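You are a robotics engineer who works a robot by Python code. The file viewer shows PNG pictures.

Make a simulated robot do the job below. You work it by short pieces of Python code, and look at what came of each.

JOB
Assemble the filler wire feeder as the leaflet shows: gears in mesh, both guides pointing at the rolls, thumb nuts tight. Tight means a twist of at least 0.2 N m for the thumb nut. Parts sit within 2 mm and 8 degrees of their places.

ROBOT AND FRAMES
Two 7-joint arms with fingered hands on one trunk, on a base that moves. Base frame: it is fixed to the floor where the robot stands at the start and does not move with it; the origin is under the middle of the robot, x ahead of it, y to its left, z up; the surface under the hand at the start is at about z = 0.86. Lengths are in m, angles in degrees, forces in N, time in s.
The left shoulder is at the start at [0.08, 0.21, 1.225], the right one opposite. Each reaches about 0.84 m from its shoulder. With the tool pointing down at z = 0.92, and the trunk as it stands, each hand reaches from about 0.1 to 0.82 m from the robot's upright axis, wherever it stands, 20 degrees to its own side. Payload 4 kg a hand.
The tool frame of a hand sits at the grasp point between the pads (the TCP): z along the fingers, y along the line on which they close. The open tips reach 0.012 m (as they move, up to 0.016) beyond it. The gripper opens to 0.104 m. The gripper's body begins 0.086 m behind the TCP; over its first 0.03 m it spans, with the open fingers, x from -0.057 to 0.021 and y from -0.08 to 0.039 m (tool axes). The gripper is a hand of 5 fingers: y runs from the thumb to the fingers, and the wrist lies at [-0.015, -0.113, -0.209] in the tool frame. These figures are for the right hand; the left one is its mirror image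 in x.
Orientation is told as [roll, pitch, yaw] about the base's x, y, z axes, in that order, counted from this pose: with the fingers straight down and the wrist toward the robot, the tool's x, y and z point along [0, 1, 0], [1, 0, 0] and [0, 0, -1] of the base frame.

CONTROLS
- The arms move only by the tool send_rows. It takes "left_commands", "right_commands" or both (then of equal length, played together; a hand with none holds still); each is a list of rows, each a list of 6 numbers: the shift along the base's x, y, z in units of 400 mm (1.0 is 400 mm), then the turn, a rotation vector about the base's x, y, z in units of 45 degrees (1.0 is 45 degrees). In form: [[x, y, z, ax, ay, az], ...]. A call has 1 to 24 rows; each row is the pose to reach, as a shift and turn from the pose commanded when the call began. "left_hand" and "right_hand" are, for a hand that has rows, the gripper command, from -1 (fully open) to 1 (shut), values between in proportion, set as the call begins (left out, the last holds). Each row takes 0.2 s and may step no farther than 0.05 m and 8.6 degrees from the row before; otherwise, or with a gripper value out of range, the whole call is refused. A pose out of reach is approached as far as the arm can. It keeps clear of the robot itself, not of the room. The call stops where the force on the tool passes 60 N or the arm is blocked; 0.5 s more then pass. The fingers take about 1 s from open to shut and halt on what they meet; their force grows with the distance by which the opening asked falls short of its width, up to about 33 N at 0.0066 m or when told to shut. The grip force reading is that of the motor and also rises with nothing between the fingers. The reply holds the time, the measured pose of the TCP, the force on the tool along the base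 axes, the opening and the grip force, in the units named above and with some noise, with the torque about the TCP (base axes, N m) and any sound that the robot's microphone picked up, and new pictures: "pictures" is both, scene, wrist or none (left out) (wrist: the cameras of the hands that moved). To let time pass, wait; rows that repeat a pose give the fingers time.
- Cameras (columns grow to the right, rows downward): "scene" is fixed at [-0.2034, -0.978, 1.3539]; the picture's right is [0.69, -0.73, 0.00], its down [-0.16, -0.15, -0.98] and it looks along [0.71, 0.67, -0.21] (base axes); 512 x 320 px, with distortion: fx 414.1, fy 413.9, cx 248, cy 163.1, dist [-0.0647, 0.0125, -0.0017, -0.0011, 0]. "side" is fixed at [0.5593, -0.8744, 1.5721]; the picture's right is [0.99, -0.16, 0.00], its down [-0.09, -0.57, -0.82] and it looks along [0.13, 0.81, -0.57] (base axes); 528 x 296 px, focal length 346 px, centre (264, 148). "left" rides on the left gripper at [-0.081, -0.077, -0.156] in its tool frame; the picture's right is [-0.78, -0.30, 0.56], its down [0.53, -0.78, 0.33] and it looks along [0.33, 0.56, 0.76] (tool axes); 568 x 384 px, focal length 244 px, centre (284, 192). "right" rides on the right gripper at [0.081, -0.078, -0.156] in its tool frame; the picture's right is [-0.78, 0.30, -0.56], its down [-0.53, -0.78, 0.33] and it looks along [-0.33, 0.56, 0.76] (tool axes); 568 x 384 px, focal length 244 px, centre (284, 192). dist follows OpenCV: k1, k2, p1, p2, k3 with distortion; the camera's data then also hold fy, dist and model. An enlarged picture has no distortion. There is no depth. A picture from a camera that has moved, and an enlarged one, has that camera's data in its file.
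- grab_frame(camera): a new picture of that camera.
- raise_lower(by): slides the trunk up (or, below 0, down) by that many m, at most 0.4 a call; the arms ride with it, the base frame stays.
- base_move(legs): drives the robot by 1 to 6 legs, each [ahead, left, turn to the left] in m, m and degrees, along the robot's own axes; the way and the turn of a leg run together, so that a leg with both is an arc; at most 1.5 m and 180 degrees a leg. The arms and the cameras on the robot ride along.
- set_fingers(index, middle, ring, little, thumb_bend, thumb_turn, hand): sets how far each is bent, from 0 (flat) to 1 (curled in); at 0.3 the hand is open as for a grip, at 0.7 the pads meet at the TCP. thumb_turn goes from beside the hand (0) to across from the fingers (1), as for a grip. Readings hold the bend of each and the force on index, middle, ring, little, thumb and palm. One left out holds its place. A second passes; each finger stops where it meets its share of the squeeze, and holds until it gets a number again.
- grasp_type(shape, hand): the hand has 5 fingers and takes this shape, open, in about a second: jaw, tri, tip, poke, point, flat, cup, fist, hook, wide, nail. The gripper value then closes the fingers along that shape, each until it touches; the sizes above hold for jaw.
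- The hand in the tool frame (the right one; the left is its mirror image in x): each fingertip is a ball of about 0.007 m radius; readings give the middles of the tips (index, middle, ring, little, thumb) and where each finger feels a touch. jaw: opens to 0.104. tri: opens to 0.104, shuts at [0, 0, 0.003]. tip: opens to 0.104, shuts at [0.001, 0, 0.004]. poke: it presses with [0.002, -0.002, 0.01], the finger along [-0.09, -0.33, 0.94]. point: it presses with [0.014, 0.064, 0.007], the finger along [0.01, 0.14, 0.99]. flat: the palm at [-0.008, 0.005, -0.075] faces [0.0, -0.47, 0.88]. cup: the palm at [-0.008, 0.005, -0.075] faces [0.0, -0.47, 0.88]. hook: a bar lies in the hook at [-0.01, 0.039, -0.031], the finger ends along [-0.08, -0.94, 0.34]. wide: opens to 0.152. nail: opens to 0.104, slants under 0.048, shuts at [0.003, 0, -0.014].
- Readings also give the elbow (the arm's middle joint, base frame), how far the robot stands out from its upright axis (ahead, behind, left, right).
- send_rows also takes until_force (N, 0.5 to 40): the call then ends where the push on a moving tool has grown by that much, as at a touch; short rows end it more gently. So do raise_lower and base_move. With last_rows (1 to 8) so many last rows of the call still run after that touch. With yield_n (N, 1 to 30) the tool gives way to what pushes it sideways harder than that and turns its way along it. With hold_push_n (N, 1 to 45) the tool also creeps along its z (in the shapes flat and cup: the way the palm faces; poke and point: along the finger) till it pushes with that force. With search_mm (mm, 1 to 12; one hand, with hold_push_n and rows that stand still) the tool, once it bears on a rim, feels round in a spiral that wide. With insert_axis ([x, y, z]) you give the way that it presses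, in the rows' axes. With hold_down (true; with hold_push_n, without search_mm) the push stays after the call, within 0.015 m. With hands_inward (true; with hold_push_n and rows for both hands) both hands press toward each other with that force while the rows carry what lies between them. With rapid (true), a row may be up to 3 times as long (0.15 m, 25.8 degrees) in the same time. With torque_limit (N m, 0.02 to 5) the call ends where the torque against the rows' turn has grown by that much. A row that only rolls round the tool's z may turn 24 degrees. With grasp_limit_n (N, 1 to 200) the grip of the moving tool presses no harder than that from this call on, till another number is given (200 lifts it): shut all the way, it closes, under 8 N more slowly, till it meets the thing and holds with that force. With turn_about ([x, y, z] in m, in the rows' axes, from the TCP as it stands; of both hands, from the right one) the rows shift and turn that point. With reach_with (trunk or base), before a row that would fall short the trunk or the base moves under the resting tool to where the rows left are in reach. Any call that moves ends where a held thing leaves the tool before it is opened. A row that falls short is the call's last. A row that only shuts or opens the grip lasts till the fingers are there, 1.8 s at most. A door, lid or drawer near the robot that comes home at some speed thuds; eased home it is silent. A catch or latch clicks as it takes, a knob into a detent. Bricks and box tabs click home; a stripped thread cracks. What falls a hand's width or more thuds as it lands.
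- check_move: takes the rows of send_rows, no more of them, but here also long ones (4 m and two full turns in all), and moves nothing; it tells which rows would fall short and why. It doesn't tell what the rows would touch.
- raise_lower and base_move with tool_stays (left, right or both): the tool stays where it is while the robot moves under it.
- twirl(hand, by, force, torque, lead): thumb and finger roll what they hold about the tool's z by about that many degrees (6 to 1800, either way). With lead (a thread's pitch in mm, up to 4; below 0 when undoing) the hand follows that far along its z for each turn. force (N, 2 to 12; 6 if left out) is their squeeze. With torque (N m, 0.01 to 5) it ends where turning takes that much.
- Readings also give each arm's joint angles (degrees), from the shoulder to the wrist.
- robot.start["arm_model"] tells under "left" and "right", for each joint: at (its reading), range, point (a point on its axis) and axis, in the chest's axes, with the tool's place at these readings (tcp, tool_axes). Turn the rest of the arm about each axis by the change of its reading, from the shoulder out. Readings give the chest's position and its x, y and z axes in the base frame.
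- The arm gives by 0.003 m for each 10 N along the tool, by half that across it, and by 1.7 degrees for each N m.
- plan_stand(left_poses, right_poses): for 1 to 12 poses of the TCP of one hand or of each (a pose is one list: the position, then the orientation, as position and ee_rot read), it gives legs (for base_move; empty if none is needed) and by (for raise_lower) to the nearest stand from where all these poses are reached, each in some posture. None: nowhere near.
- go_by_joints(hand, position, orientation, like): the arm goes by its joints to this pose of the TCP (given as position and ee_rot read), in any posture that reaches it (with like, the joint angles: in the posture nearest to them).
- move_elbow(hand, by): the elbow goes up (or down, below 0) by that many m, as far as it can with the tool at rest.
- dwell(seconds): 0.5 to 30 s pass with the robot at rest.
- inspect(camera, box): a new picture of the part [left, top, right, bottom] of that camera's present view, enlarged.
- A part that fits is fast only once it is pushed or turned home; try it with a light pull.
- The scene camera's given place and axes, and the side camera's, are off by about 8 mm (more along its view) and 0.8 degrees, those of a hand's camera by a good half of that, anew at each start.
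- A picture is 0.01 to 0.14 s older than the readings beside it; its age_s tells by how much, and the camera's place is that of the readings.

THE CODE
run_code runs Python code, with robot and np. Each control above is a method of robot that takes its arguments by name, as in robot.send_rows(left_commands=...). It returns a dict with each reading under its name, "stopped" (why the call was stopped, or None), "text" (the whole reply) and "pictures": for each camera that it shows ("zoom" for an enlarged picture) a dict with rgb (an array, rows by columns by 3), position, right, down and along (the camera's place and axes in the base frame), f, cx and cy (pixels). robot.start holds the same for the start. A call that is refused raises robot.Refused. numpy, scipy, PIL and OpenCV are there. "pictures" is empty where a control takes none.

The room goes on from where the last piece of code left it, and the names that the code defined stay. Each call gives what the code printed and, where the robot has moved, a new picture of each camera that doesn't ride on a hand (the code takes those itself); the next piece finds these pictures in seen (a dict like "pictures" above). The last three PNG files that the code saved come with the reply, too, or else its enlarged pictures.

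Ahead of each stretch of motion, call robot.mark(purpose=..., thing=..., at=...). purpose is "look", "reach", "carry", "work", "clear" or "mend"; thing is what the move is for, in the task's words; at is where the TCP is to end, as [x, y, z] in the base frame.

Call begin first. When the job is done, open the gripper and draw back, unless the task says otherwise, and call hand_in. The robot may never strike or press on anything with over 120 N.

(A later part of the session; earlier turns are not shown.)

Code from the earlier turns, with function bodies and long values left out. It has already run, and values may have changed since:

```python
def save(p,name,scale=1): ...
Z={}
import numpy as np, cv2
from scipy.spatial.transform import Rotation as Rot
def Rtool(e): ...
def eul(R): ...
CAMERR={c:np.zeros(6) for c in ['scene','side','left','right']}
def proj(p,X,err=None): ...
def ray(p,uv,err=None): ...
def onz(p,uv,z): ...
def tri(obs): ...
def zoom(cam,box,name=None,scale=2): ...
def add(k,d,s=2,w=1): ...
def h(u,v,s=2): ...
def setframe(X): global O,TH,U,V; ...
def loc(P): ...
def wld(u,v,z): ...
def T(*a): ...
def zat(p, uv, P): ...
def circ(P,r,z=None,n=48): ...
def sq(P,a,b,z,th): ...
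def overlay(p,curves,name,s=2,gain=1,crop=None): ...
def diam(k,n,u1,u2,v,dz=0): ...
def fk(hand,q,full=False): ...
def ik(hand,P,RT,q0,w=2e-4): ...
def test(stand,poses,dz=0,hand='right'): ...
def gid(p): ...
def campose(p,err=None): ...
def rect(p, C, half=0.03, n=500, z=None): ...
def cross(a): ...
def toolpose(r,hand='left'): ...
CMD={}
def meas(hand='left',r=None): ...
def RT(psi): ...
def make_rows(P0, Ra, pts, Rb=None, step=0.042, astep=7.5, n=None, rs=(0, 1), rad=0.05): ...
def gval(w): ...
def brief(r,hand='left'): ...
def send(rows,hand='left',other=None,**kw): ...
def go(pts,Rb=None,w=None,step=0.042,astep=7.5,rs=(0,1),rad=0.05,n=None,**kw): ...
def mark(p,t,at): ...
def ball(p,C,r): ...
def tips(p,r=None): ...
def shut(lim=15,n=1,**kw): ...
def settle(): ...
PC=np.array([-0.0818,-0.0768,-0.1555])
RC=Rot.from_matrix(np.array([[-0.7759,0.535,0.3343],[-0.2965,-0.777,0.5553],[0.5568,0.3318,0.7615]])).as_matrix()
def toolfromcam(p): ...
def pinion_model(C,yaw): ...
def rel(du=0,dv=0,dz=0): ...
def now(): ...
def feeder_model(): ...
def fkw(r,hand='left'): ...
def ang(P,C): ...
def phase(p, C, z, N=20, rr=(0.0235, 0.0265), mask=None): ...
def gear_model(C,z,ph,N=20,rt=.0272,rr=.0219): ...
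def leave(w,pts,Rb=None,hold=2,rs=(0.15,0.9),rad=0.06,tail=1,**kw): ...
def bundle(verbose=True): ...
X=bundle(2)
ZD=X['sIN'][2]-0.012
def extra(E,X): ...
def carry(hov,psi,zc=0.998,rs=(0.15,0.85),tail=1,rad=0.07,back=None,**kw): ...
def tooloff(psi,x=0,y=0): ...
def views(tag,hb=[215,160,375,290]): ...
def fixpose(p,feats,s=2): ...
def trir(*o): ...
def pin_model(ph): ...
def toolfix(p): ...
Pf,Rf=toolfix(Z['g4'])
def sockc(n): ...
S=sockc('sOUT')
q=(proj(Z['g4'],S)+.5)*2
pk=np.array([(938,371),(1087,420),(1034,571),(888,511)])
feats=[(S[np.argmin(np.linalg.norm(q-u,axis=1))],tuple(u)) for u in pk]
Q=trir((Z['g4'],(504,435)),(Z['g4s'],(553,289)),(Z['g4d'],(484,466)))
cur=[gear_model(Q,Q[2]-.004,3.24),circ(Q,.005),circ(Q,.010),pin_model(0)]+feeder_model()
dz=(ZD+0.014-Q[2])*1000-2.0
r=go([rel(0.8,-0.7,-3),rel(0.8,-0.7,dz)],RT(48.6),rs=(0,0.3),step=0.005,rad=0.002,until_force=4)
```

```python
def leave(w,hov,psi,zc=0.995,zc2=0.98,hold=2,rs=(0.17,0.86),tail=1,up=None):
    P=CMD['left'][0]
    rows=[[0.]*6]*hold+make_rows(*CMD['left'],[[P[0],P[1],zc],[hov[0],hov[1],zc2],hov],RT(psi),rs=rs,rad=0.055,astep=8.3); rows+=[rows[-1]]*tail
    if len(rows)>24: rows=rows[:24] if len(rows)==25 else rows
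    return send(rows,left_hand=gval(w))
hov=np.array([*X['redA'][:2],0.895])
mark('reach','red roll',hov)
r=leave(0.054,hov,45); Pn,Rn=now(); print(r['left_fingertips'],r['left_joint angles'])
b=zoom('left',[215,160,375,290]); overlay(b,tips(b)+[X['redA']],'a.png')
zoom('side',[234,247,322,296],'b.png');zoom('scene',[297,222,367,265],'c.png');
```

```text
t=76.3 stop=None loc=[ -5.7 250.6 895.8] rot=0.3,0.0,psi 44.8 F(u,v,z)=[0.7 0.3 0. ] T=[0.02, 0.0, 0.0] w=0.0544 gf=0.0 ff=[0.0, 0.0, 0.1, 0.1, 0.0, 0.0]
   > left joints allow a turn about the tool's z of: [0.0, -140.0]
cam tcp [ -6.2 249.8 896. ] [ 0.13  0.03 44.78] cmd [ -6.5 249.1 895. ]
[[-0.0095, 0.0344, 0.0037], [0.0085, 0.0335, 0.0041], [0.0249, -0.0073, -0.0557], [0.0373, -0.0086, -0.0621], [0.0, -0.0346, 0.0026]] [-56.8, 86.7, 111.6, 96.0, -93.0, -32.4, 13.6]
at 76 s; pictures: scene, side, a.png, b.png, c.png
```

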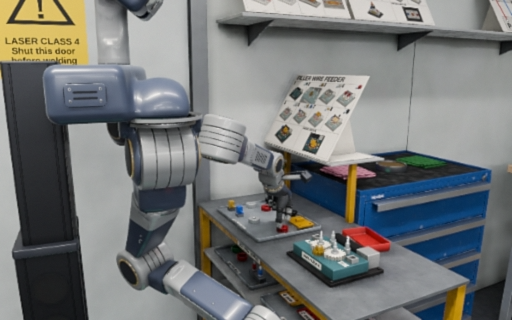

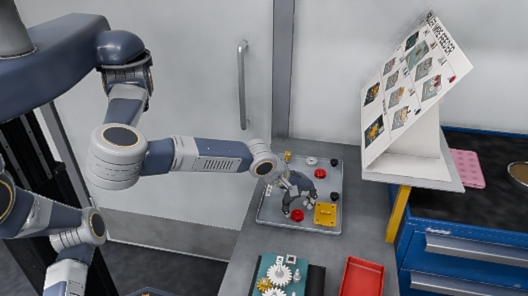

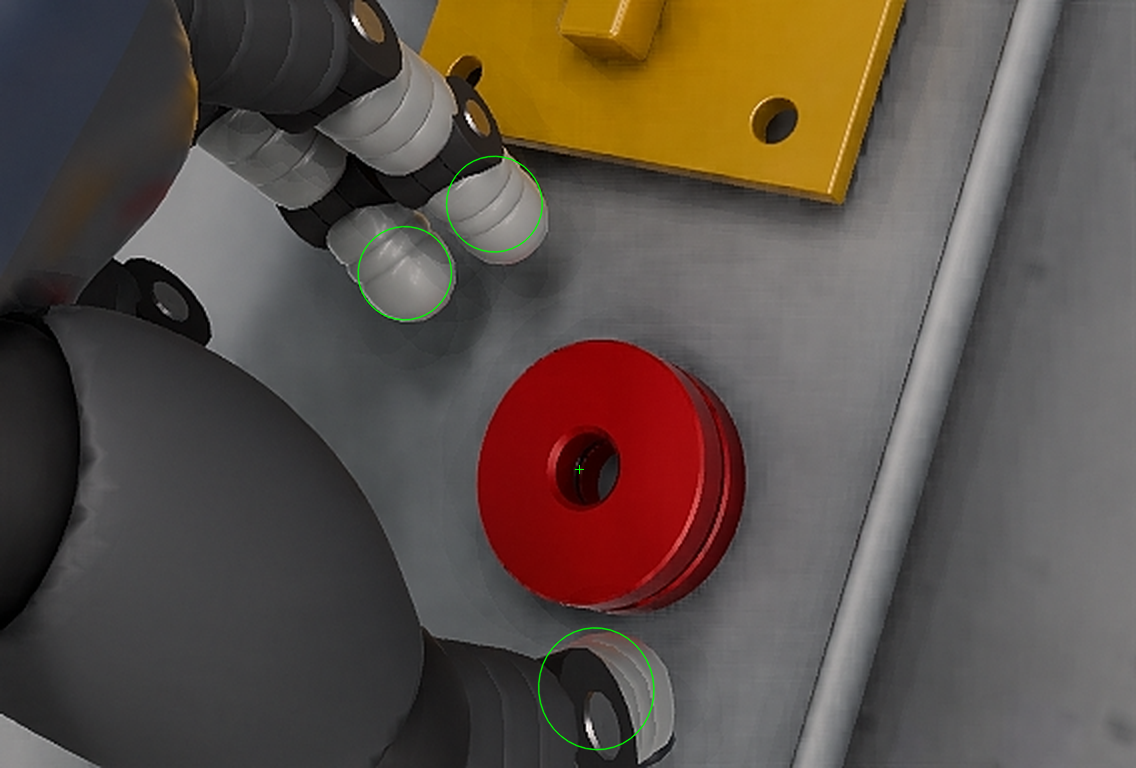

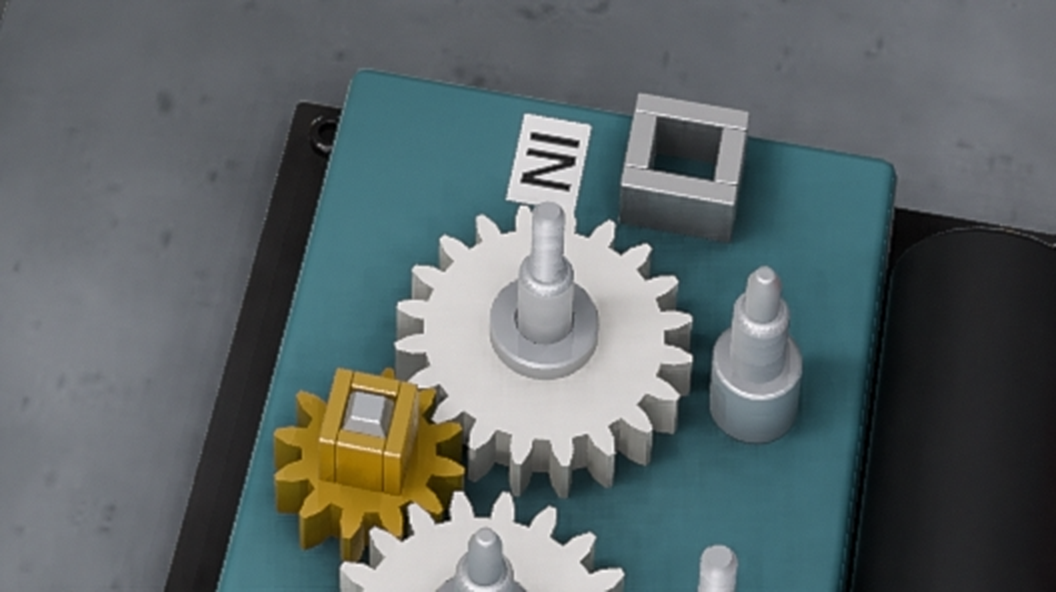

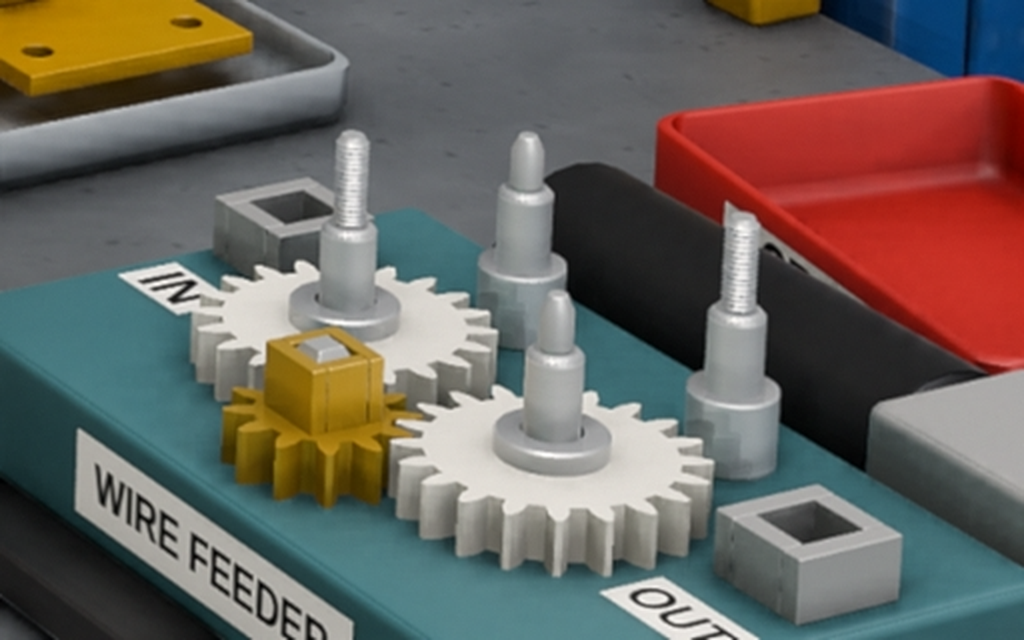

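```python
def pick(C,z,thing,lim=12,psi=None):
    G=np.array([C[0],C[1],z]); mark('reach',thing,G)
    r=go([G],None if psi is None else RT(psi),step=0.006,until_force=4)
    r=shut(lim); print(r['left_fingertips'],r.get('left_touch')); return now()
Pn,Rn=pick(X['redA'],0.8760,'red roll')
b=zoom('left',[215,160,375,290],'b.png')
hov=np.array([*X['P3'][:2],0.957]); P=CMD['left'][0]
rows=make_rows(*CMD['left'],[[P[0],P[1],0.998],[hov[0],hov[1],0.998],hov],RT(45),rad=0.07,step=0.038)
print(robot.check_move(left_commands=rows)['text'])
```

```text
t=77.8 stop=None loc=[ -6.7 249.  876.1] rot=0.2,0.0,psi 44.8 F(u,v,z)=[ 0.6 -0.6  2.3] T=[-0.05, 0.03, 0.03] w=0.0542 gf=0.1 ff=[0.2, 0.0, 0.0, 0.0, 1.8, 0.1]
   > left joints allow a turn about the tool's z of: [0.0, -140.0]
t=78.5 stop=None loc=[ -8.5 249.5 876.5] rot=0.3,0.1,psi 44.8 F(u,v,z)=[-0.4 -0.4  3.4] T=[-0.06, 0.01, -0.02] w=0.0425 gf=0.2 ff=[0.8, 0.1, 0.0, 0.0, 2.3, 0.0]
   > left joints allow a turn about the tool's z of: [0.0, -140.0]
[[-0.0086, 0.0257, 0.0038], [0.0093, 0.0258, 0.0041], [0.0249, -0.0073, -0.0557], [0.0373, -0.0086, -0.0621], [-0.0003, -0.0316, 0.0043]] [[-0.0133, 0.0288, 0.0113], None, None, None, [-0.0038, -0.0352, 0.012]]
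cam tcp [ -7.9 248.4 876. ] [ 0.15 -0.   44.95] cmd [ -6.5 249.1 876. ]
every row is in reach
left fingertips at the last pose, as now bent (base frame): [[0.668, -0.484, 0.953], [0.659, -0.467, 0.953], [0.623, -0.466, 1.013], [0.616, -0.456, 1.019], [0.61, -0.499, 0.953]]
at 79 s; pictures: scene, side, b.png
```

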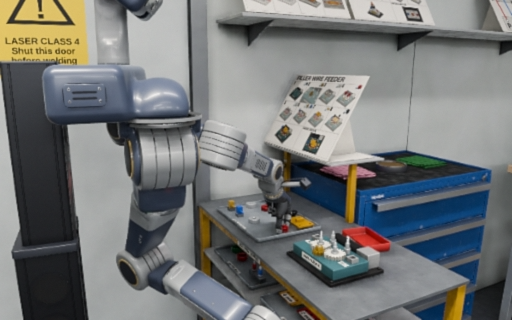

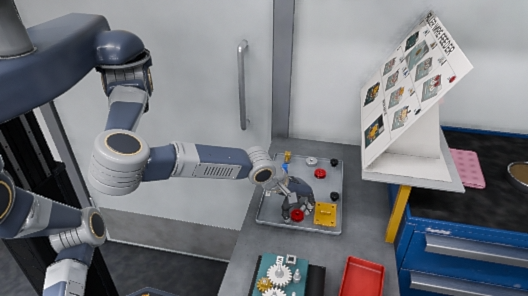

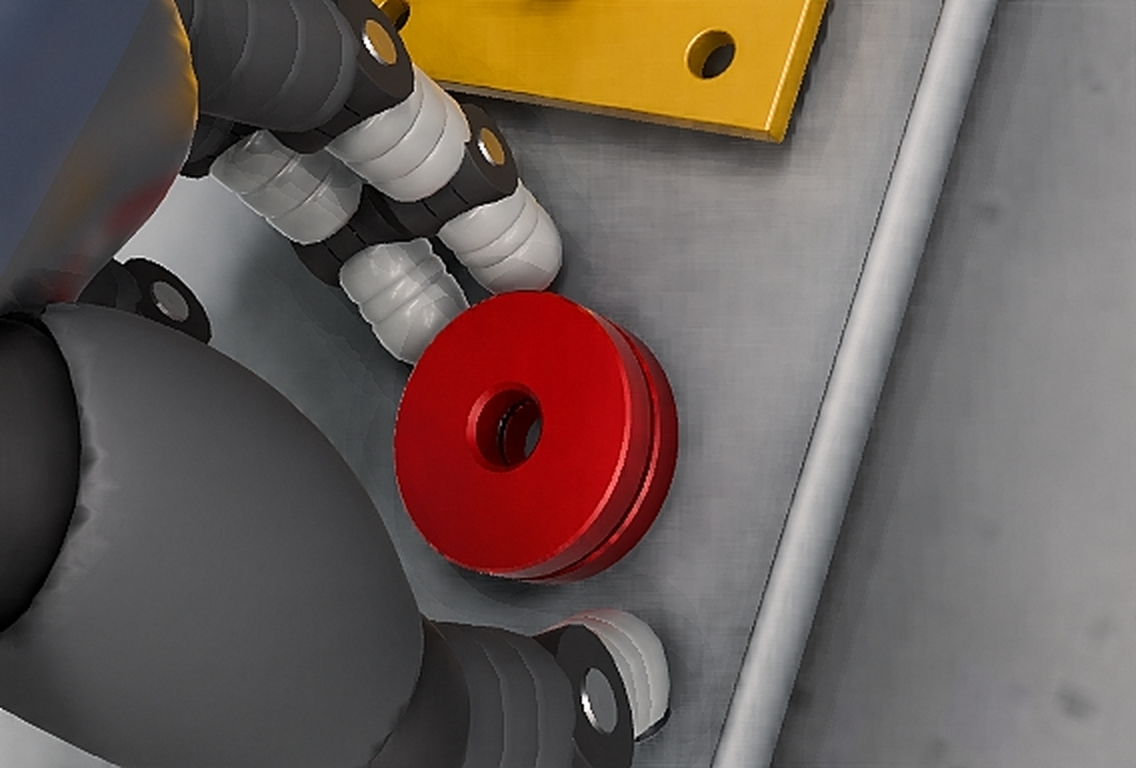

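```python
r=send([[0,0,0.0016/0.4,0,0,0]]*4,left_hand=1.0); print(r['left_fingertips'],r.get('left_touch')); now()
b=zoom('left',[215,160,375,290],'b.png')
```

```text
t=79.8 stop=None loc=[ -6.6 251.2 877.3] rot=0.3,0.0,psi 44.8 F(u,v,z)=[-0.5 -0.2  0.1] T=[-0.02, 0.01, -0.01] w=0.0293 gf=12.4 ff=[6.6, 4.8, 0.0, 0.0, 11.7, 0.1]
   > left joints allow a turn about the tool's z of: [0.0, -140.0]
[[-0.0108, 0.0204, 0.0043], [0.0092, 0.0218, 0.0038], [0.0247, -0.0063, -0.0609], [0.0364, -0.0074, -0.0662], [0.0007, -0.0258, 0.0034]] [[-0.0081, 0.0157, 0.0039], [0.0069, 0.0166, 0.004], None, None, [0.001, -0.0202, 0.0027]]
cam tcp [ -7.9 249.5 876.3] [ 0.18 -0.15 44.82] cmd [ -6.5 249.1 877.6]
at 80 s; pictures: scene, side, b.png
```

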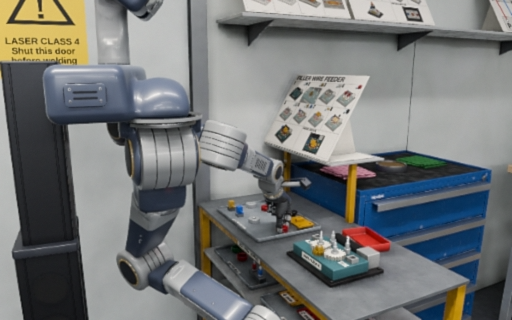

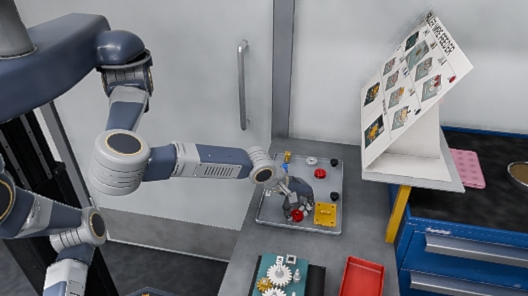

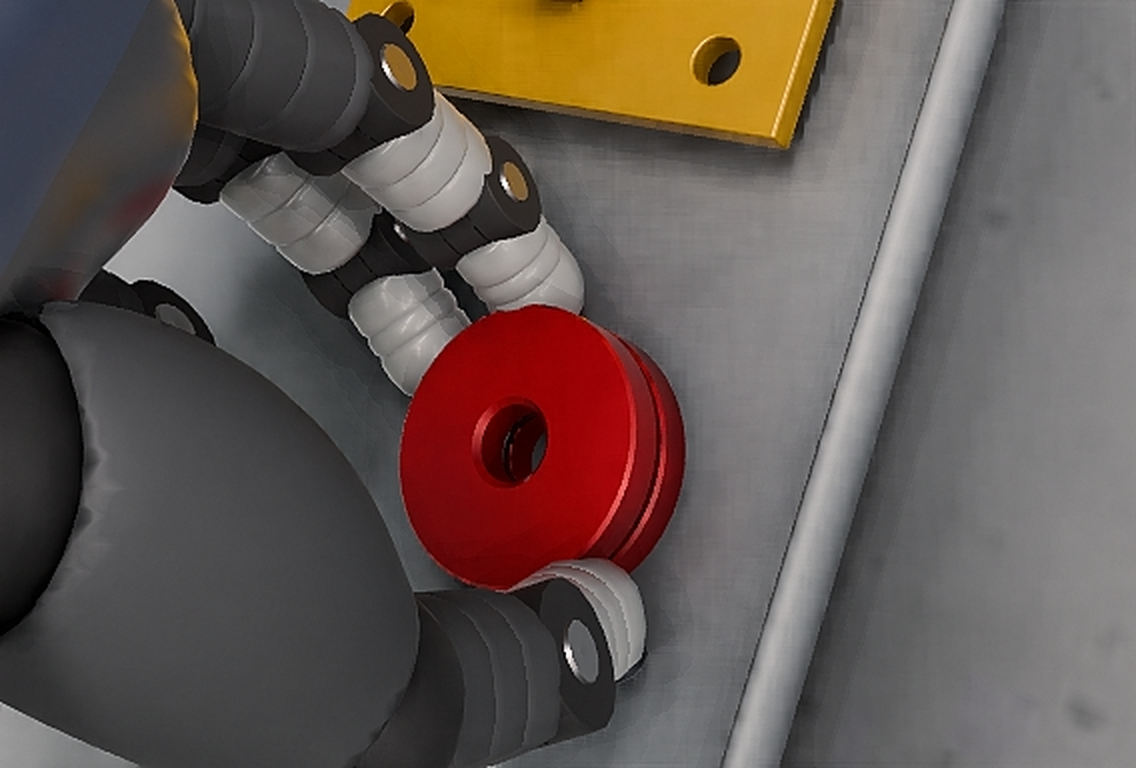

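```python
def intool(p,uv,zt):
    c=PC+RC@CAMERR['left'][:3]; R=RC@Rot.from_rotvec(CAMERR['left'][3:]).as_matrix(); u=h(*uv)
    d=R@np.array([(u[0]-p['cx'])/p['f'],(u[1]-p['cy'])/p['f'],1]); return c+d*(zt-c[2])/d[2]
Qt=intool(b,(511,442),0.0); print(Qt*1000)
hov=np.array([*X['P3'][:2],0.957])-tooloff(45,Qt[0]*1e3,Qt[1]*1e3)
mark('carry','red roll',[*hov[:2],ZD+0.028])
r=carry(hov,45,tail=2); Pn,Rn=now(); print(r['left_fingertips'],r['left_joint angles'])
views('r1')
```

```text
[-1.275  -0.9838  0.    ]
t=83.0 stop=None loc=[-23.  -26.7 956.7] rot=0.3,-0.1,psi 44.8 F(u,v,z)=[-0.4  0.2 -0.1] T=[-0.01, 0.03, 0.0] w=0.0294 gf=11.3 ff=[7.4, 5.7, 0.0, 0.0, 11.8, 0.0]
   > left joints allow a turn about the tool's z of: [0.0, -60.0]
cam tcp [-23.1 -28.2 956. ] [ 0.22 -0.17 44.87] cmd [-19.6 -28.3 957. ]
[[-0.0087, 0.0198, 0.0049], [0.01, 0.0197, 0.0041], [0.0244, -0.004, -0.0659], [0.0364, -0.0055, -0.0717], [0.0007, -0.0258, 0.0034]] [-75.8, 82.1, 89.3, 62.8, -116.9, -70.9, 68.3]
at 83 s; pictures: scene, side, a.png, b.png, c.png
```

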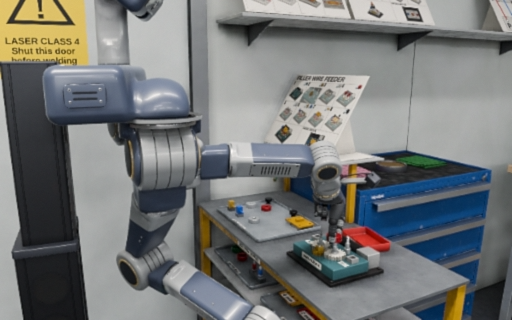

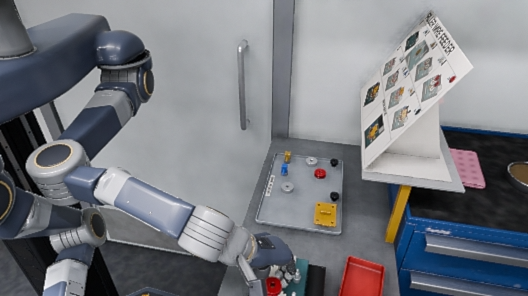

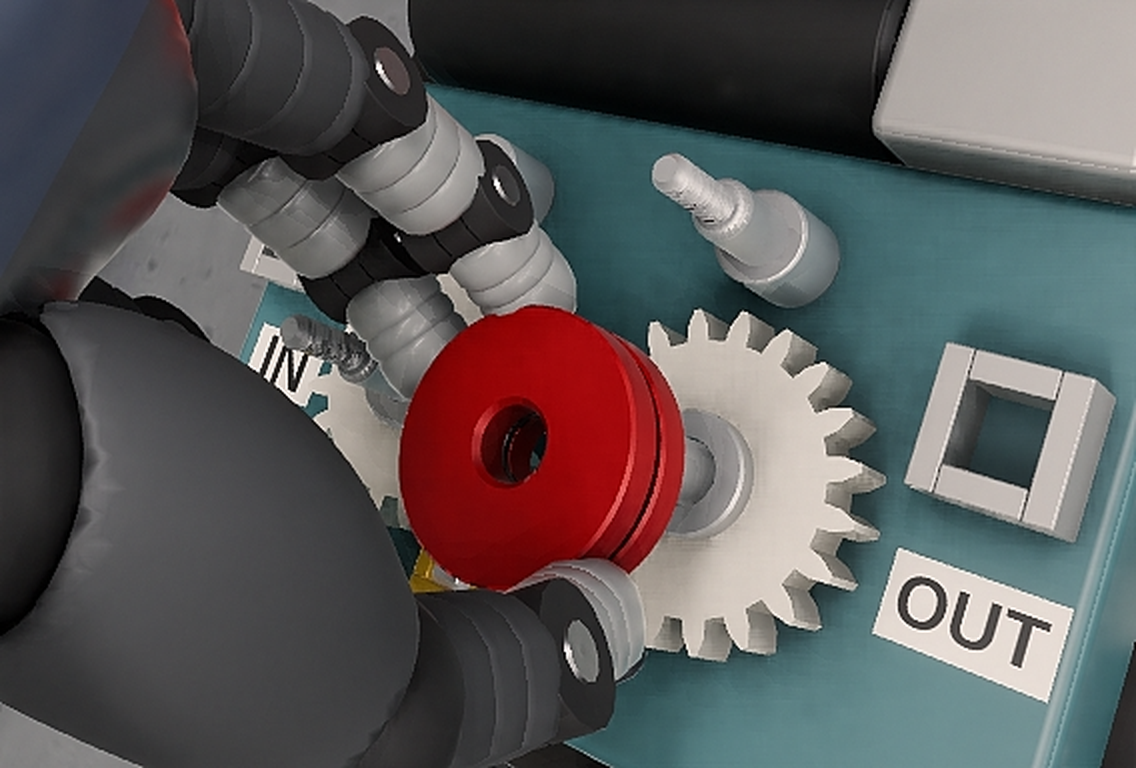

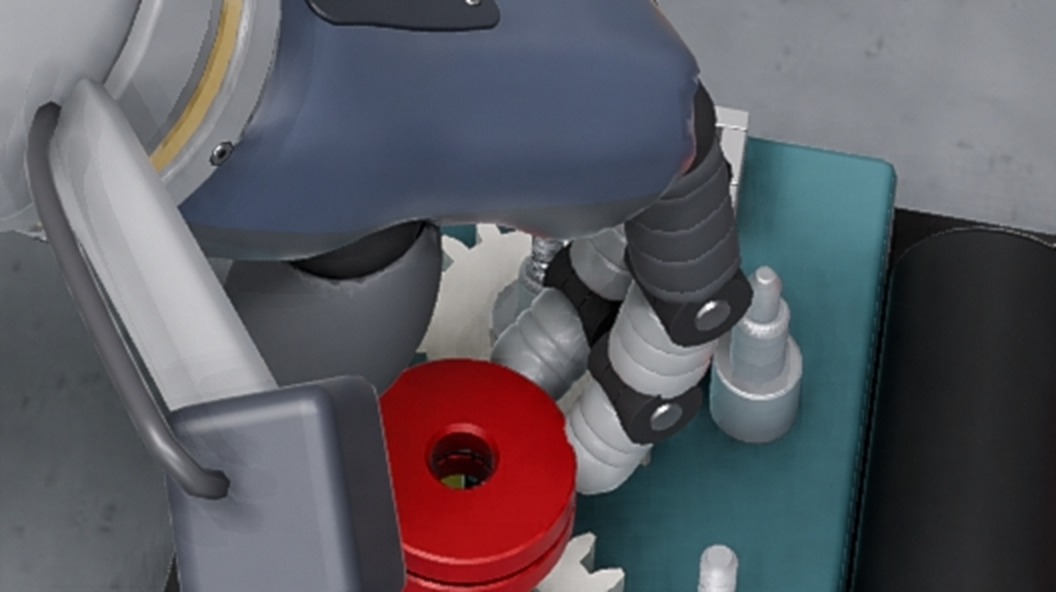

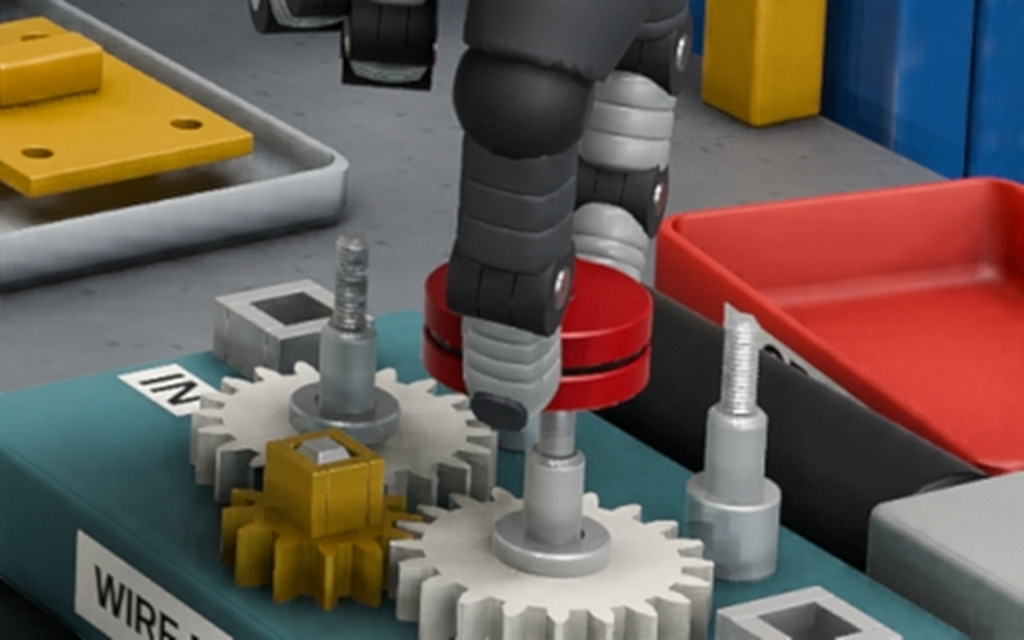

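```python
def sockfeats(p,n,pk):
    S=sockc(n); q=(proj(p,S)+.5)*2
    return [(S[np.argmin(np.linalg.norm(q-np.array(u),axis=1))],tuple(u)) for u in pk]
fixpose(Z['r1'],[('P4',(666,175)),('P1',(291,331))]+sockfeats(Z['r1'],'sOUT',[(947,342),(1098,381),(1053,533),(906,482)]))
Q=trir((Z['r1'],(510,443)),(Z['r1s'],(540,289)),(Z['r1d'],(462,456)))
def chest(r): 
    A=np.array(r['chest axes']); print('chest',np.round(loc(r['chest position'])*1000,1),'lean u,v mrad',round(A[2]@U*1000,1),round(A[2]@V*1000,1))
chest(r)
```

```text
pose fix [-0.8  0.4  2.4] [-0.05 -0.02  0.  ] res [ 0.2 -1.6  0.9  0.8 -0.4 -0.5  0.6 -1.   0.7  0.7 -2.   1.6]
tri [-23.9 -29.4 957.9] [array([ 1.4, -0.4]), array([-0.6, -0.4]), array([-0.3, -0.5])]
chest [-531.3   59.4 1221. ] lean u,v mrad 1.7 -1.3
at 83 s; pictures: none, as the robot has not moved
```

```python
r=go([rel(3.5,-0.4,-5)],n=3); now(); chest(r)
views('r2')
```

```text
t=83.9 stop=None loc=[-18.  -28.8 953.3] rot=0.3,0.0,psi 44.8 F(u,v,z)=[-0.1  0.1 -1.3] T=[0.0, -0.03, 0.0] w=0.0285 gf=12.2 ff=[7.2, 7.1, 0.1, 0.1, 12.1, 0.0]
   > left joints allow a turn about the tool's z of: [0.0, -50.0]
cam tcp [-18.5 -27.1 952.1] [ 0.21 -0.07 44.89] cmd [-16.1 -28.7 952. ]
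chest [-531.1   59.4 1221. ] lean u,v mrad 1.8 -1.2
at 84 s; pictures: scene, side, a.png, b.png, c.png
```

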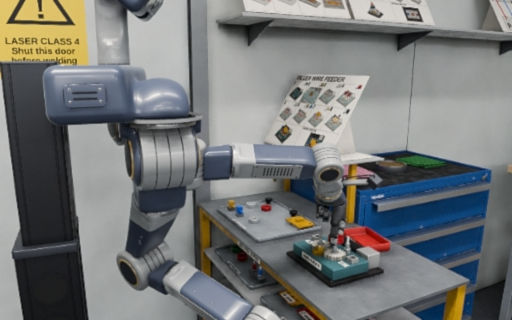

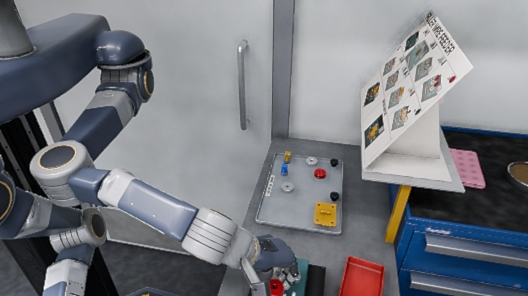

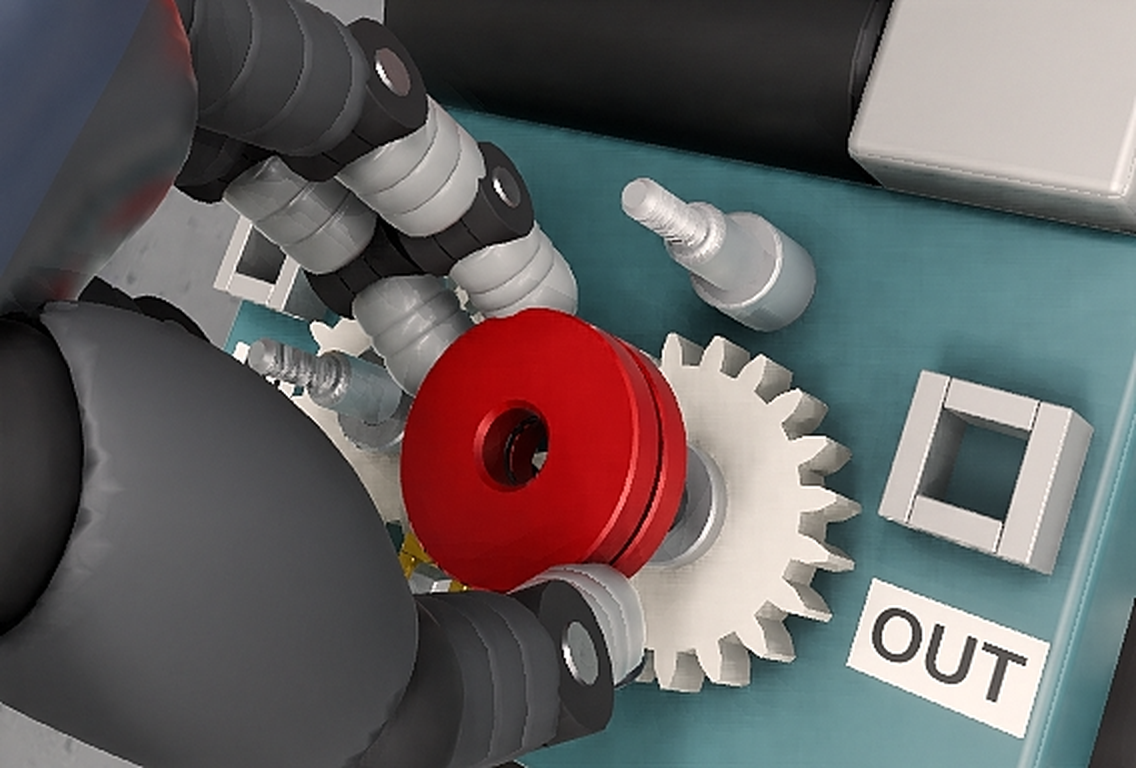

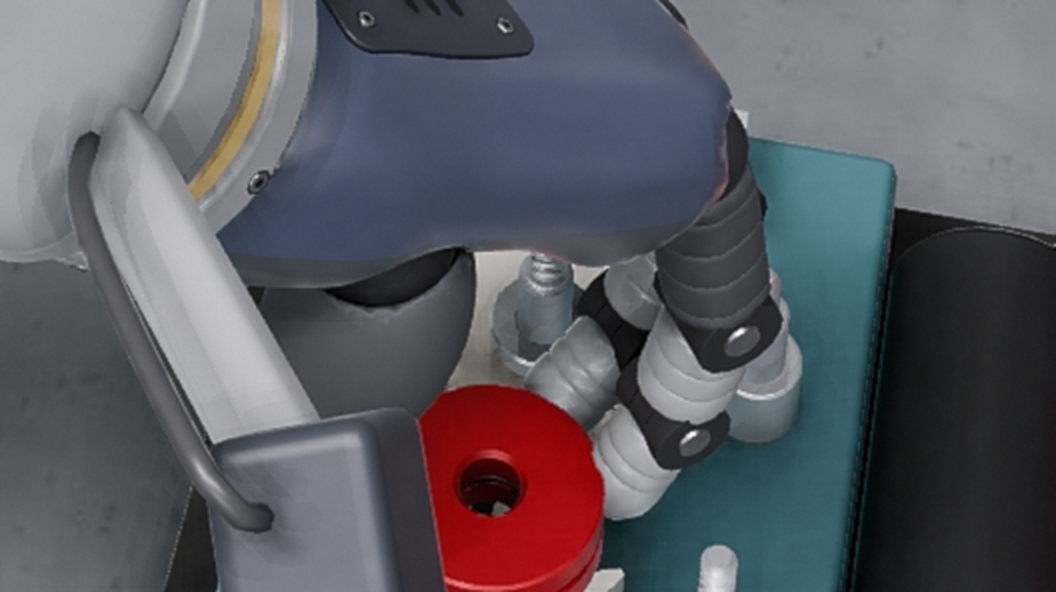

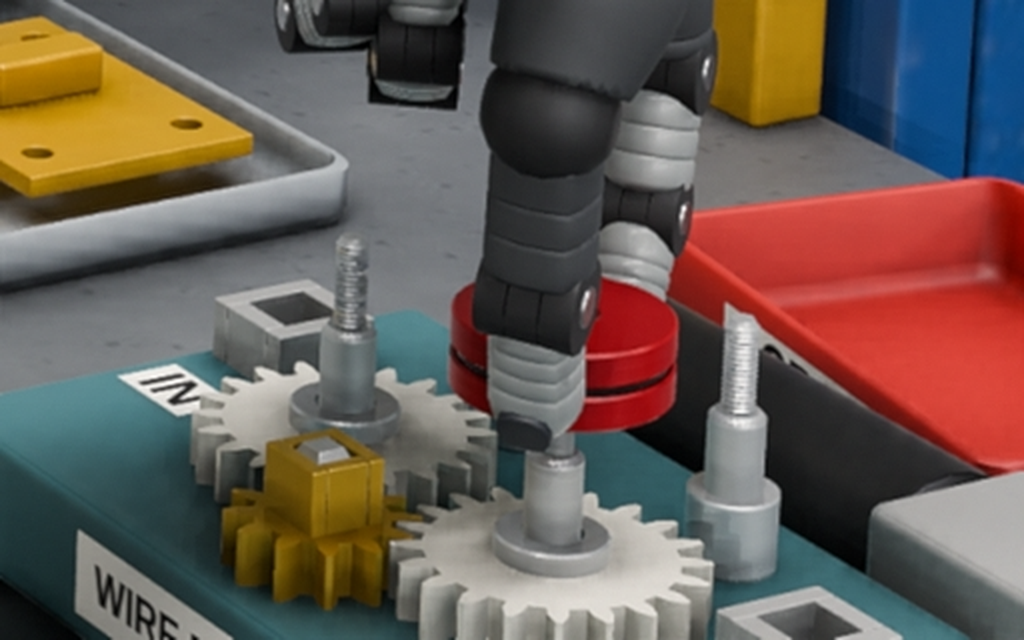

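```python
Q=trir((Z['r2s'],(565,308)),(Z['r2d'],(490,483)))
dz=(ZD+0.028-Q[2])*1000-2.0
r=go([rel(-1.0,0.2,-4),rel(-1.0,0.2,dz)],step=0.005,rad=0.002,until_force=4); Pn,Rn=now(); print('seat tcp about',ZD+0.028,r['left_touch'])
views('r3')
```

```text
tri [-18.9 -30.5 953.7] [array([0.5, 0.3]), array([-0.2, -0.6])]
t=86.2 stop=stopped in row 8 (left hand): the force on the tool changed by as much as was asked; the commanded pose now lies on the row's line, as far along as the tool got loc=[-17.3 -28.  924.6] rot=0.3,-0.1,psi 44.8 F(u,v,z)=[-0.7 -1.   0.9] T=[-0.01, 0.0, 0.03] w=0.0285 gf=11.4 ff=[7.3, 6.8, 0.0, 0.0, 12.9, 0.0]
   > left joints allow a turn about the tool's z of: [0.0, -50.0]
   > stopped in row 8 (left hand): the force on the tool changed by as much as was asked; the commanded pose now lies on the row's line, as far along as the tool got
cam tcp [-17.7 -27.6 926.5] [ 0.17 -0.12 44.86] cmd [-17.3 -28.  924.6]
seat tcp about 0.9267462512735782 [[-0.0072, 0.0153, 0.0042], [0.0053, 0.0157, 0.0037], None, None, [0.0012, -0.0201, 0.0025]]
at 86 s; pictures: scene, side, a.png, b.png, c.png
```

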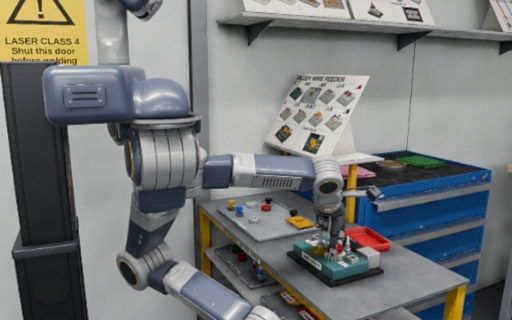

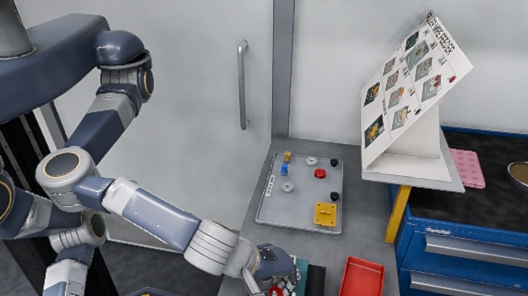

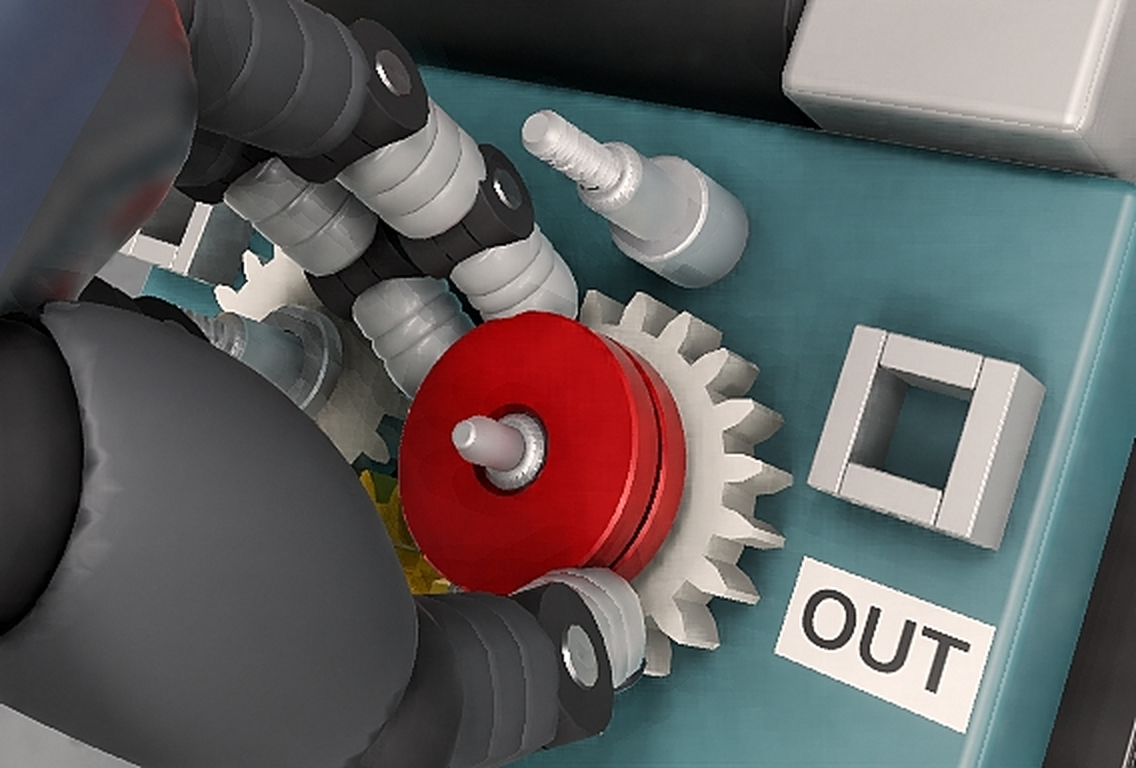

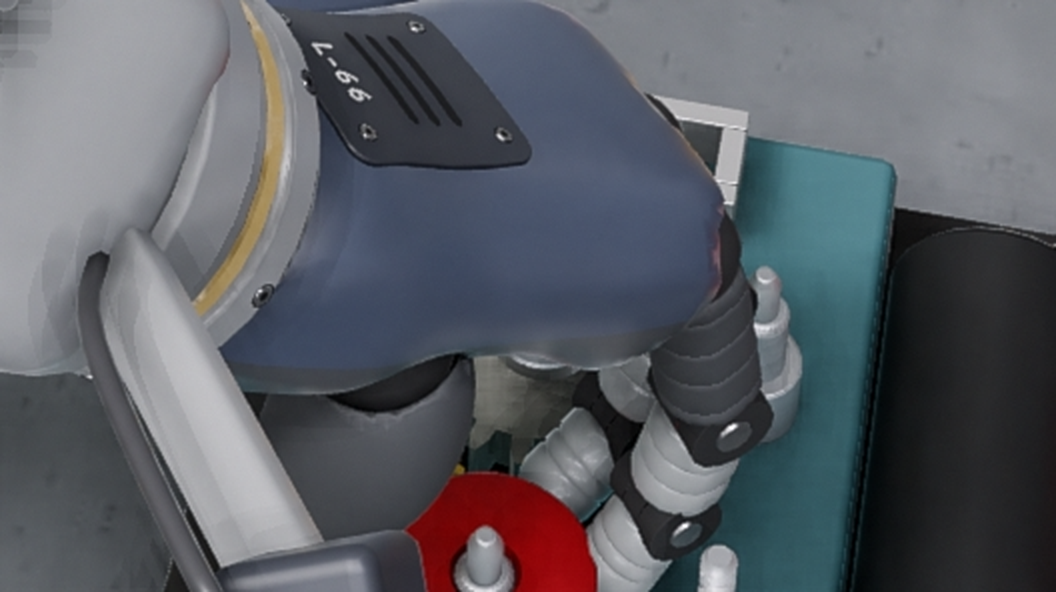

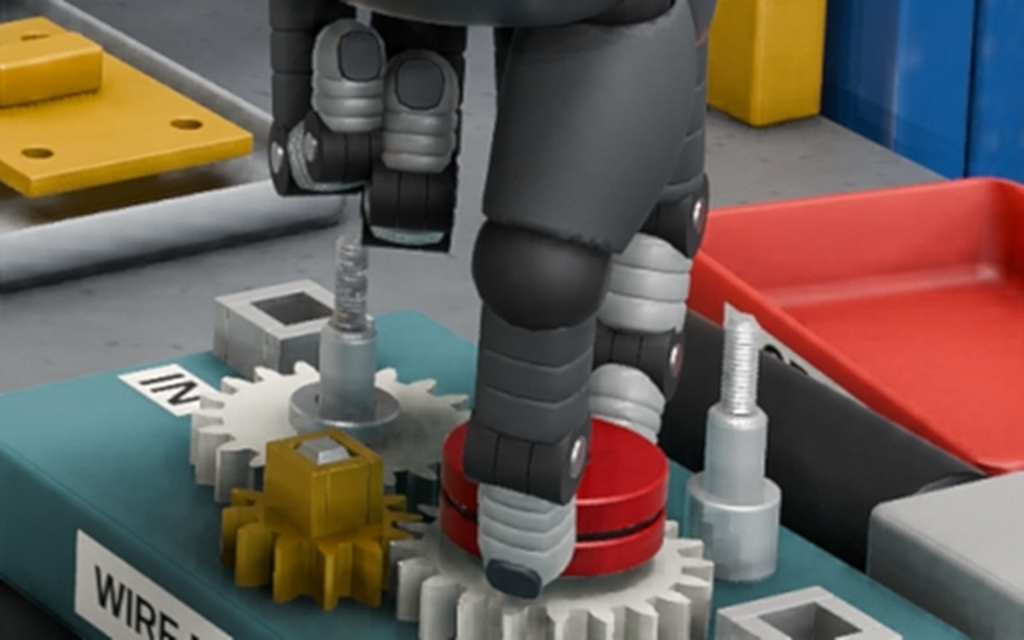

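```python
def resync():
    P,R=meas(); p=robot.grab_frame(camera='left')['pictures']['left']; P2,R2=toolfromcam(p)
    CMD['left']=((P+P2)/2,CMD['left'][1])
resync()
hov=np.array([*X['redB'][:2],0.895])
mark('reach','red roll',hov)
r=leave(0.052,hov,-20); Pn,Rn=now(); print(r['left_fingertips'],r['left_joint angles'],loc(r['left_elbow'])); chest(r)
b=zoom('left',[215,160,375,290]); overlay(b,tips(b)+[X['redB']],'a.png')
zoom('scene',[297,222,367,265],'c.png');
```

```text
t=91.9 stop=None loc=[ 44.2 445.  894.4] rot=-0.5,-0.2,psi -20.2 F(u,v,z)=[0.9 0.1 0.9] T=[0.02, -0.01, 0.02] w=0.052 gf=0.1 ff=[0.1, 0.0, 0.0, 0.0, 0.0, 0.1]
   > left joints allow a turn about the tool's z of: [70.0, -70.0]
cam tcp [ 44.4 444.4 897.3] [ -0.5   -0.2  -20.01] cmd [ 41.1 444.4 895. ]
[[-0.0091, 0.0331, 0.0043], [0.0084, 0.0325, 0.0049], [0.025, -0.007, -0.0551], [0.0364, -0.009, -0.0626], [0.0006, -0.0346, 0.0031]] [-0.9, 83.2, 104.5, 72.2, -49.5, -77.0, -98.5] [-0.1448  0.2254  1.1869]
chest [-532.7   63.1 1218.6] lean u,v mrad 2.3 0.5
at 92 s; pictures: scene, side, a.png, c.png
```

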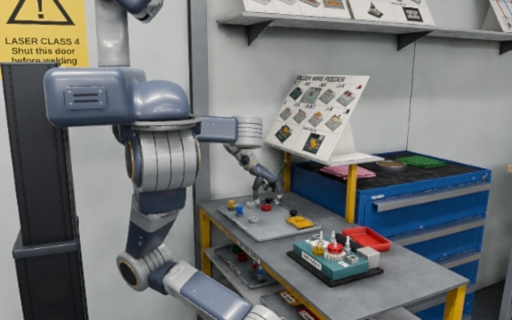

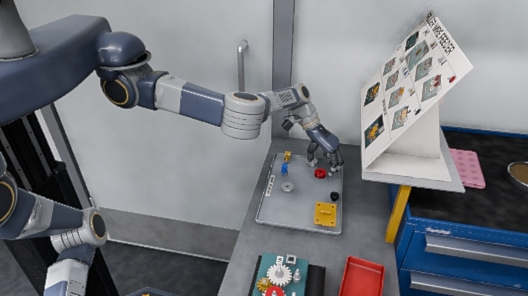

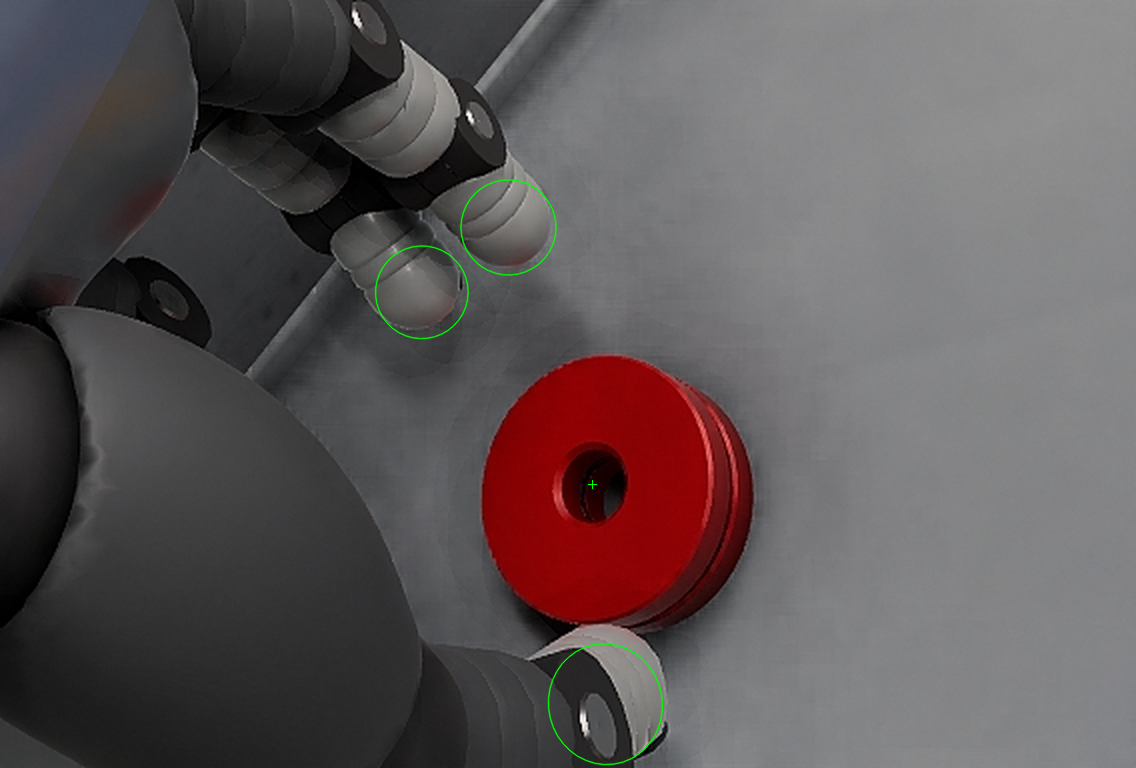

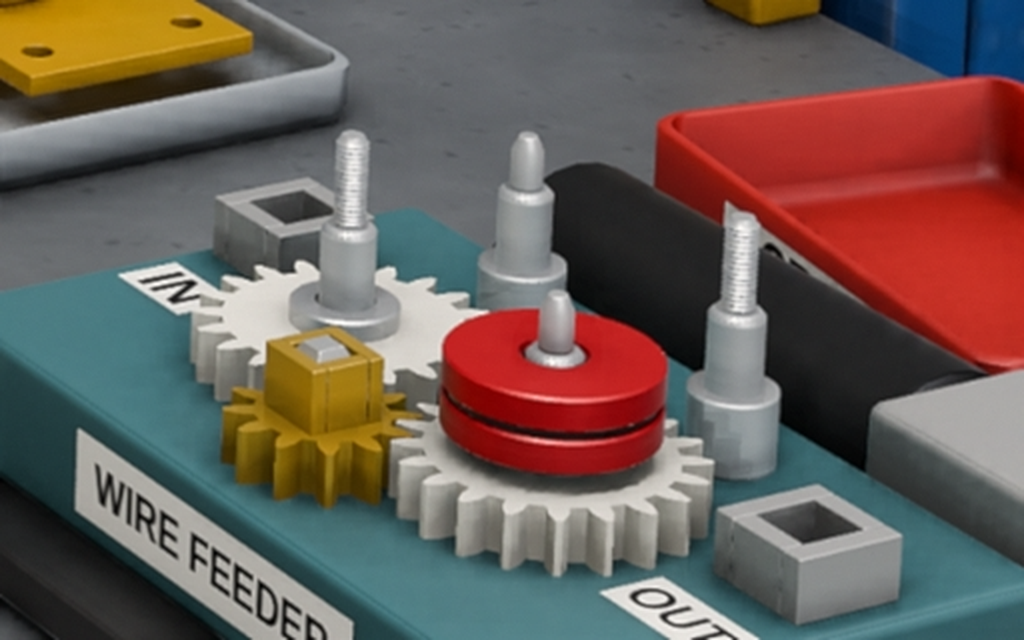

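```python
Pn,Rn=pick(X['redB']-0.0015*U,0.8772,'red roll')
b=zoom('left',[215,160,375,290],'b.png')
```

```text
t=93.3 stop=None loc=[ 40.4 444.1 877.4] rot=-0.5,-0.2,psi -20.2 F(u,v,z)=[-0.8 -0.6  1. ] T=[-0.01, 0.02, 0.0] w=0.052 gf=0.1 ff=[0.0, 0.0, 0.0, 0.0, 0.0, 0.1]
   > left joints allow a turn about the tool's z of: [70.0, -60.0]
t=95.0 stop=None loc=[ 40.  444.  877.4] rot=-0.5,-0.2,psi -20.2 F(u,v,z)=[-0.4 -0.9  0.4] T=[-0.01, -0.03, -0.01] w=0.031 gf=8.4 ff=[3.8, 3.2, 0.0, 0.0, 6.6, 0.0]
   > left joints allow a turn about the tool's z of: [70.0, -60.0]
[[-0.0092, 0.02, 0.004], [0.0074, 0.0216, 0.0039], [0.0244, -0.007, -0.0599], [0.0351, -0.0081, -0.0668], [0.0006, -0.0246, 0.0034]] [[-0.0062, 0.0148, 0.0038], [0.0078, 0.017, 0.0043], None, None, [-0.0001, -0.0195, 0.0024]]
cam tcp [ 40.9 442.6 878.7] [ -0.5   -0.11 -20.15] cmd [ 39.6 444.4 877.2]
at 95 s; pictures: scene, side, b.png
```

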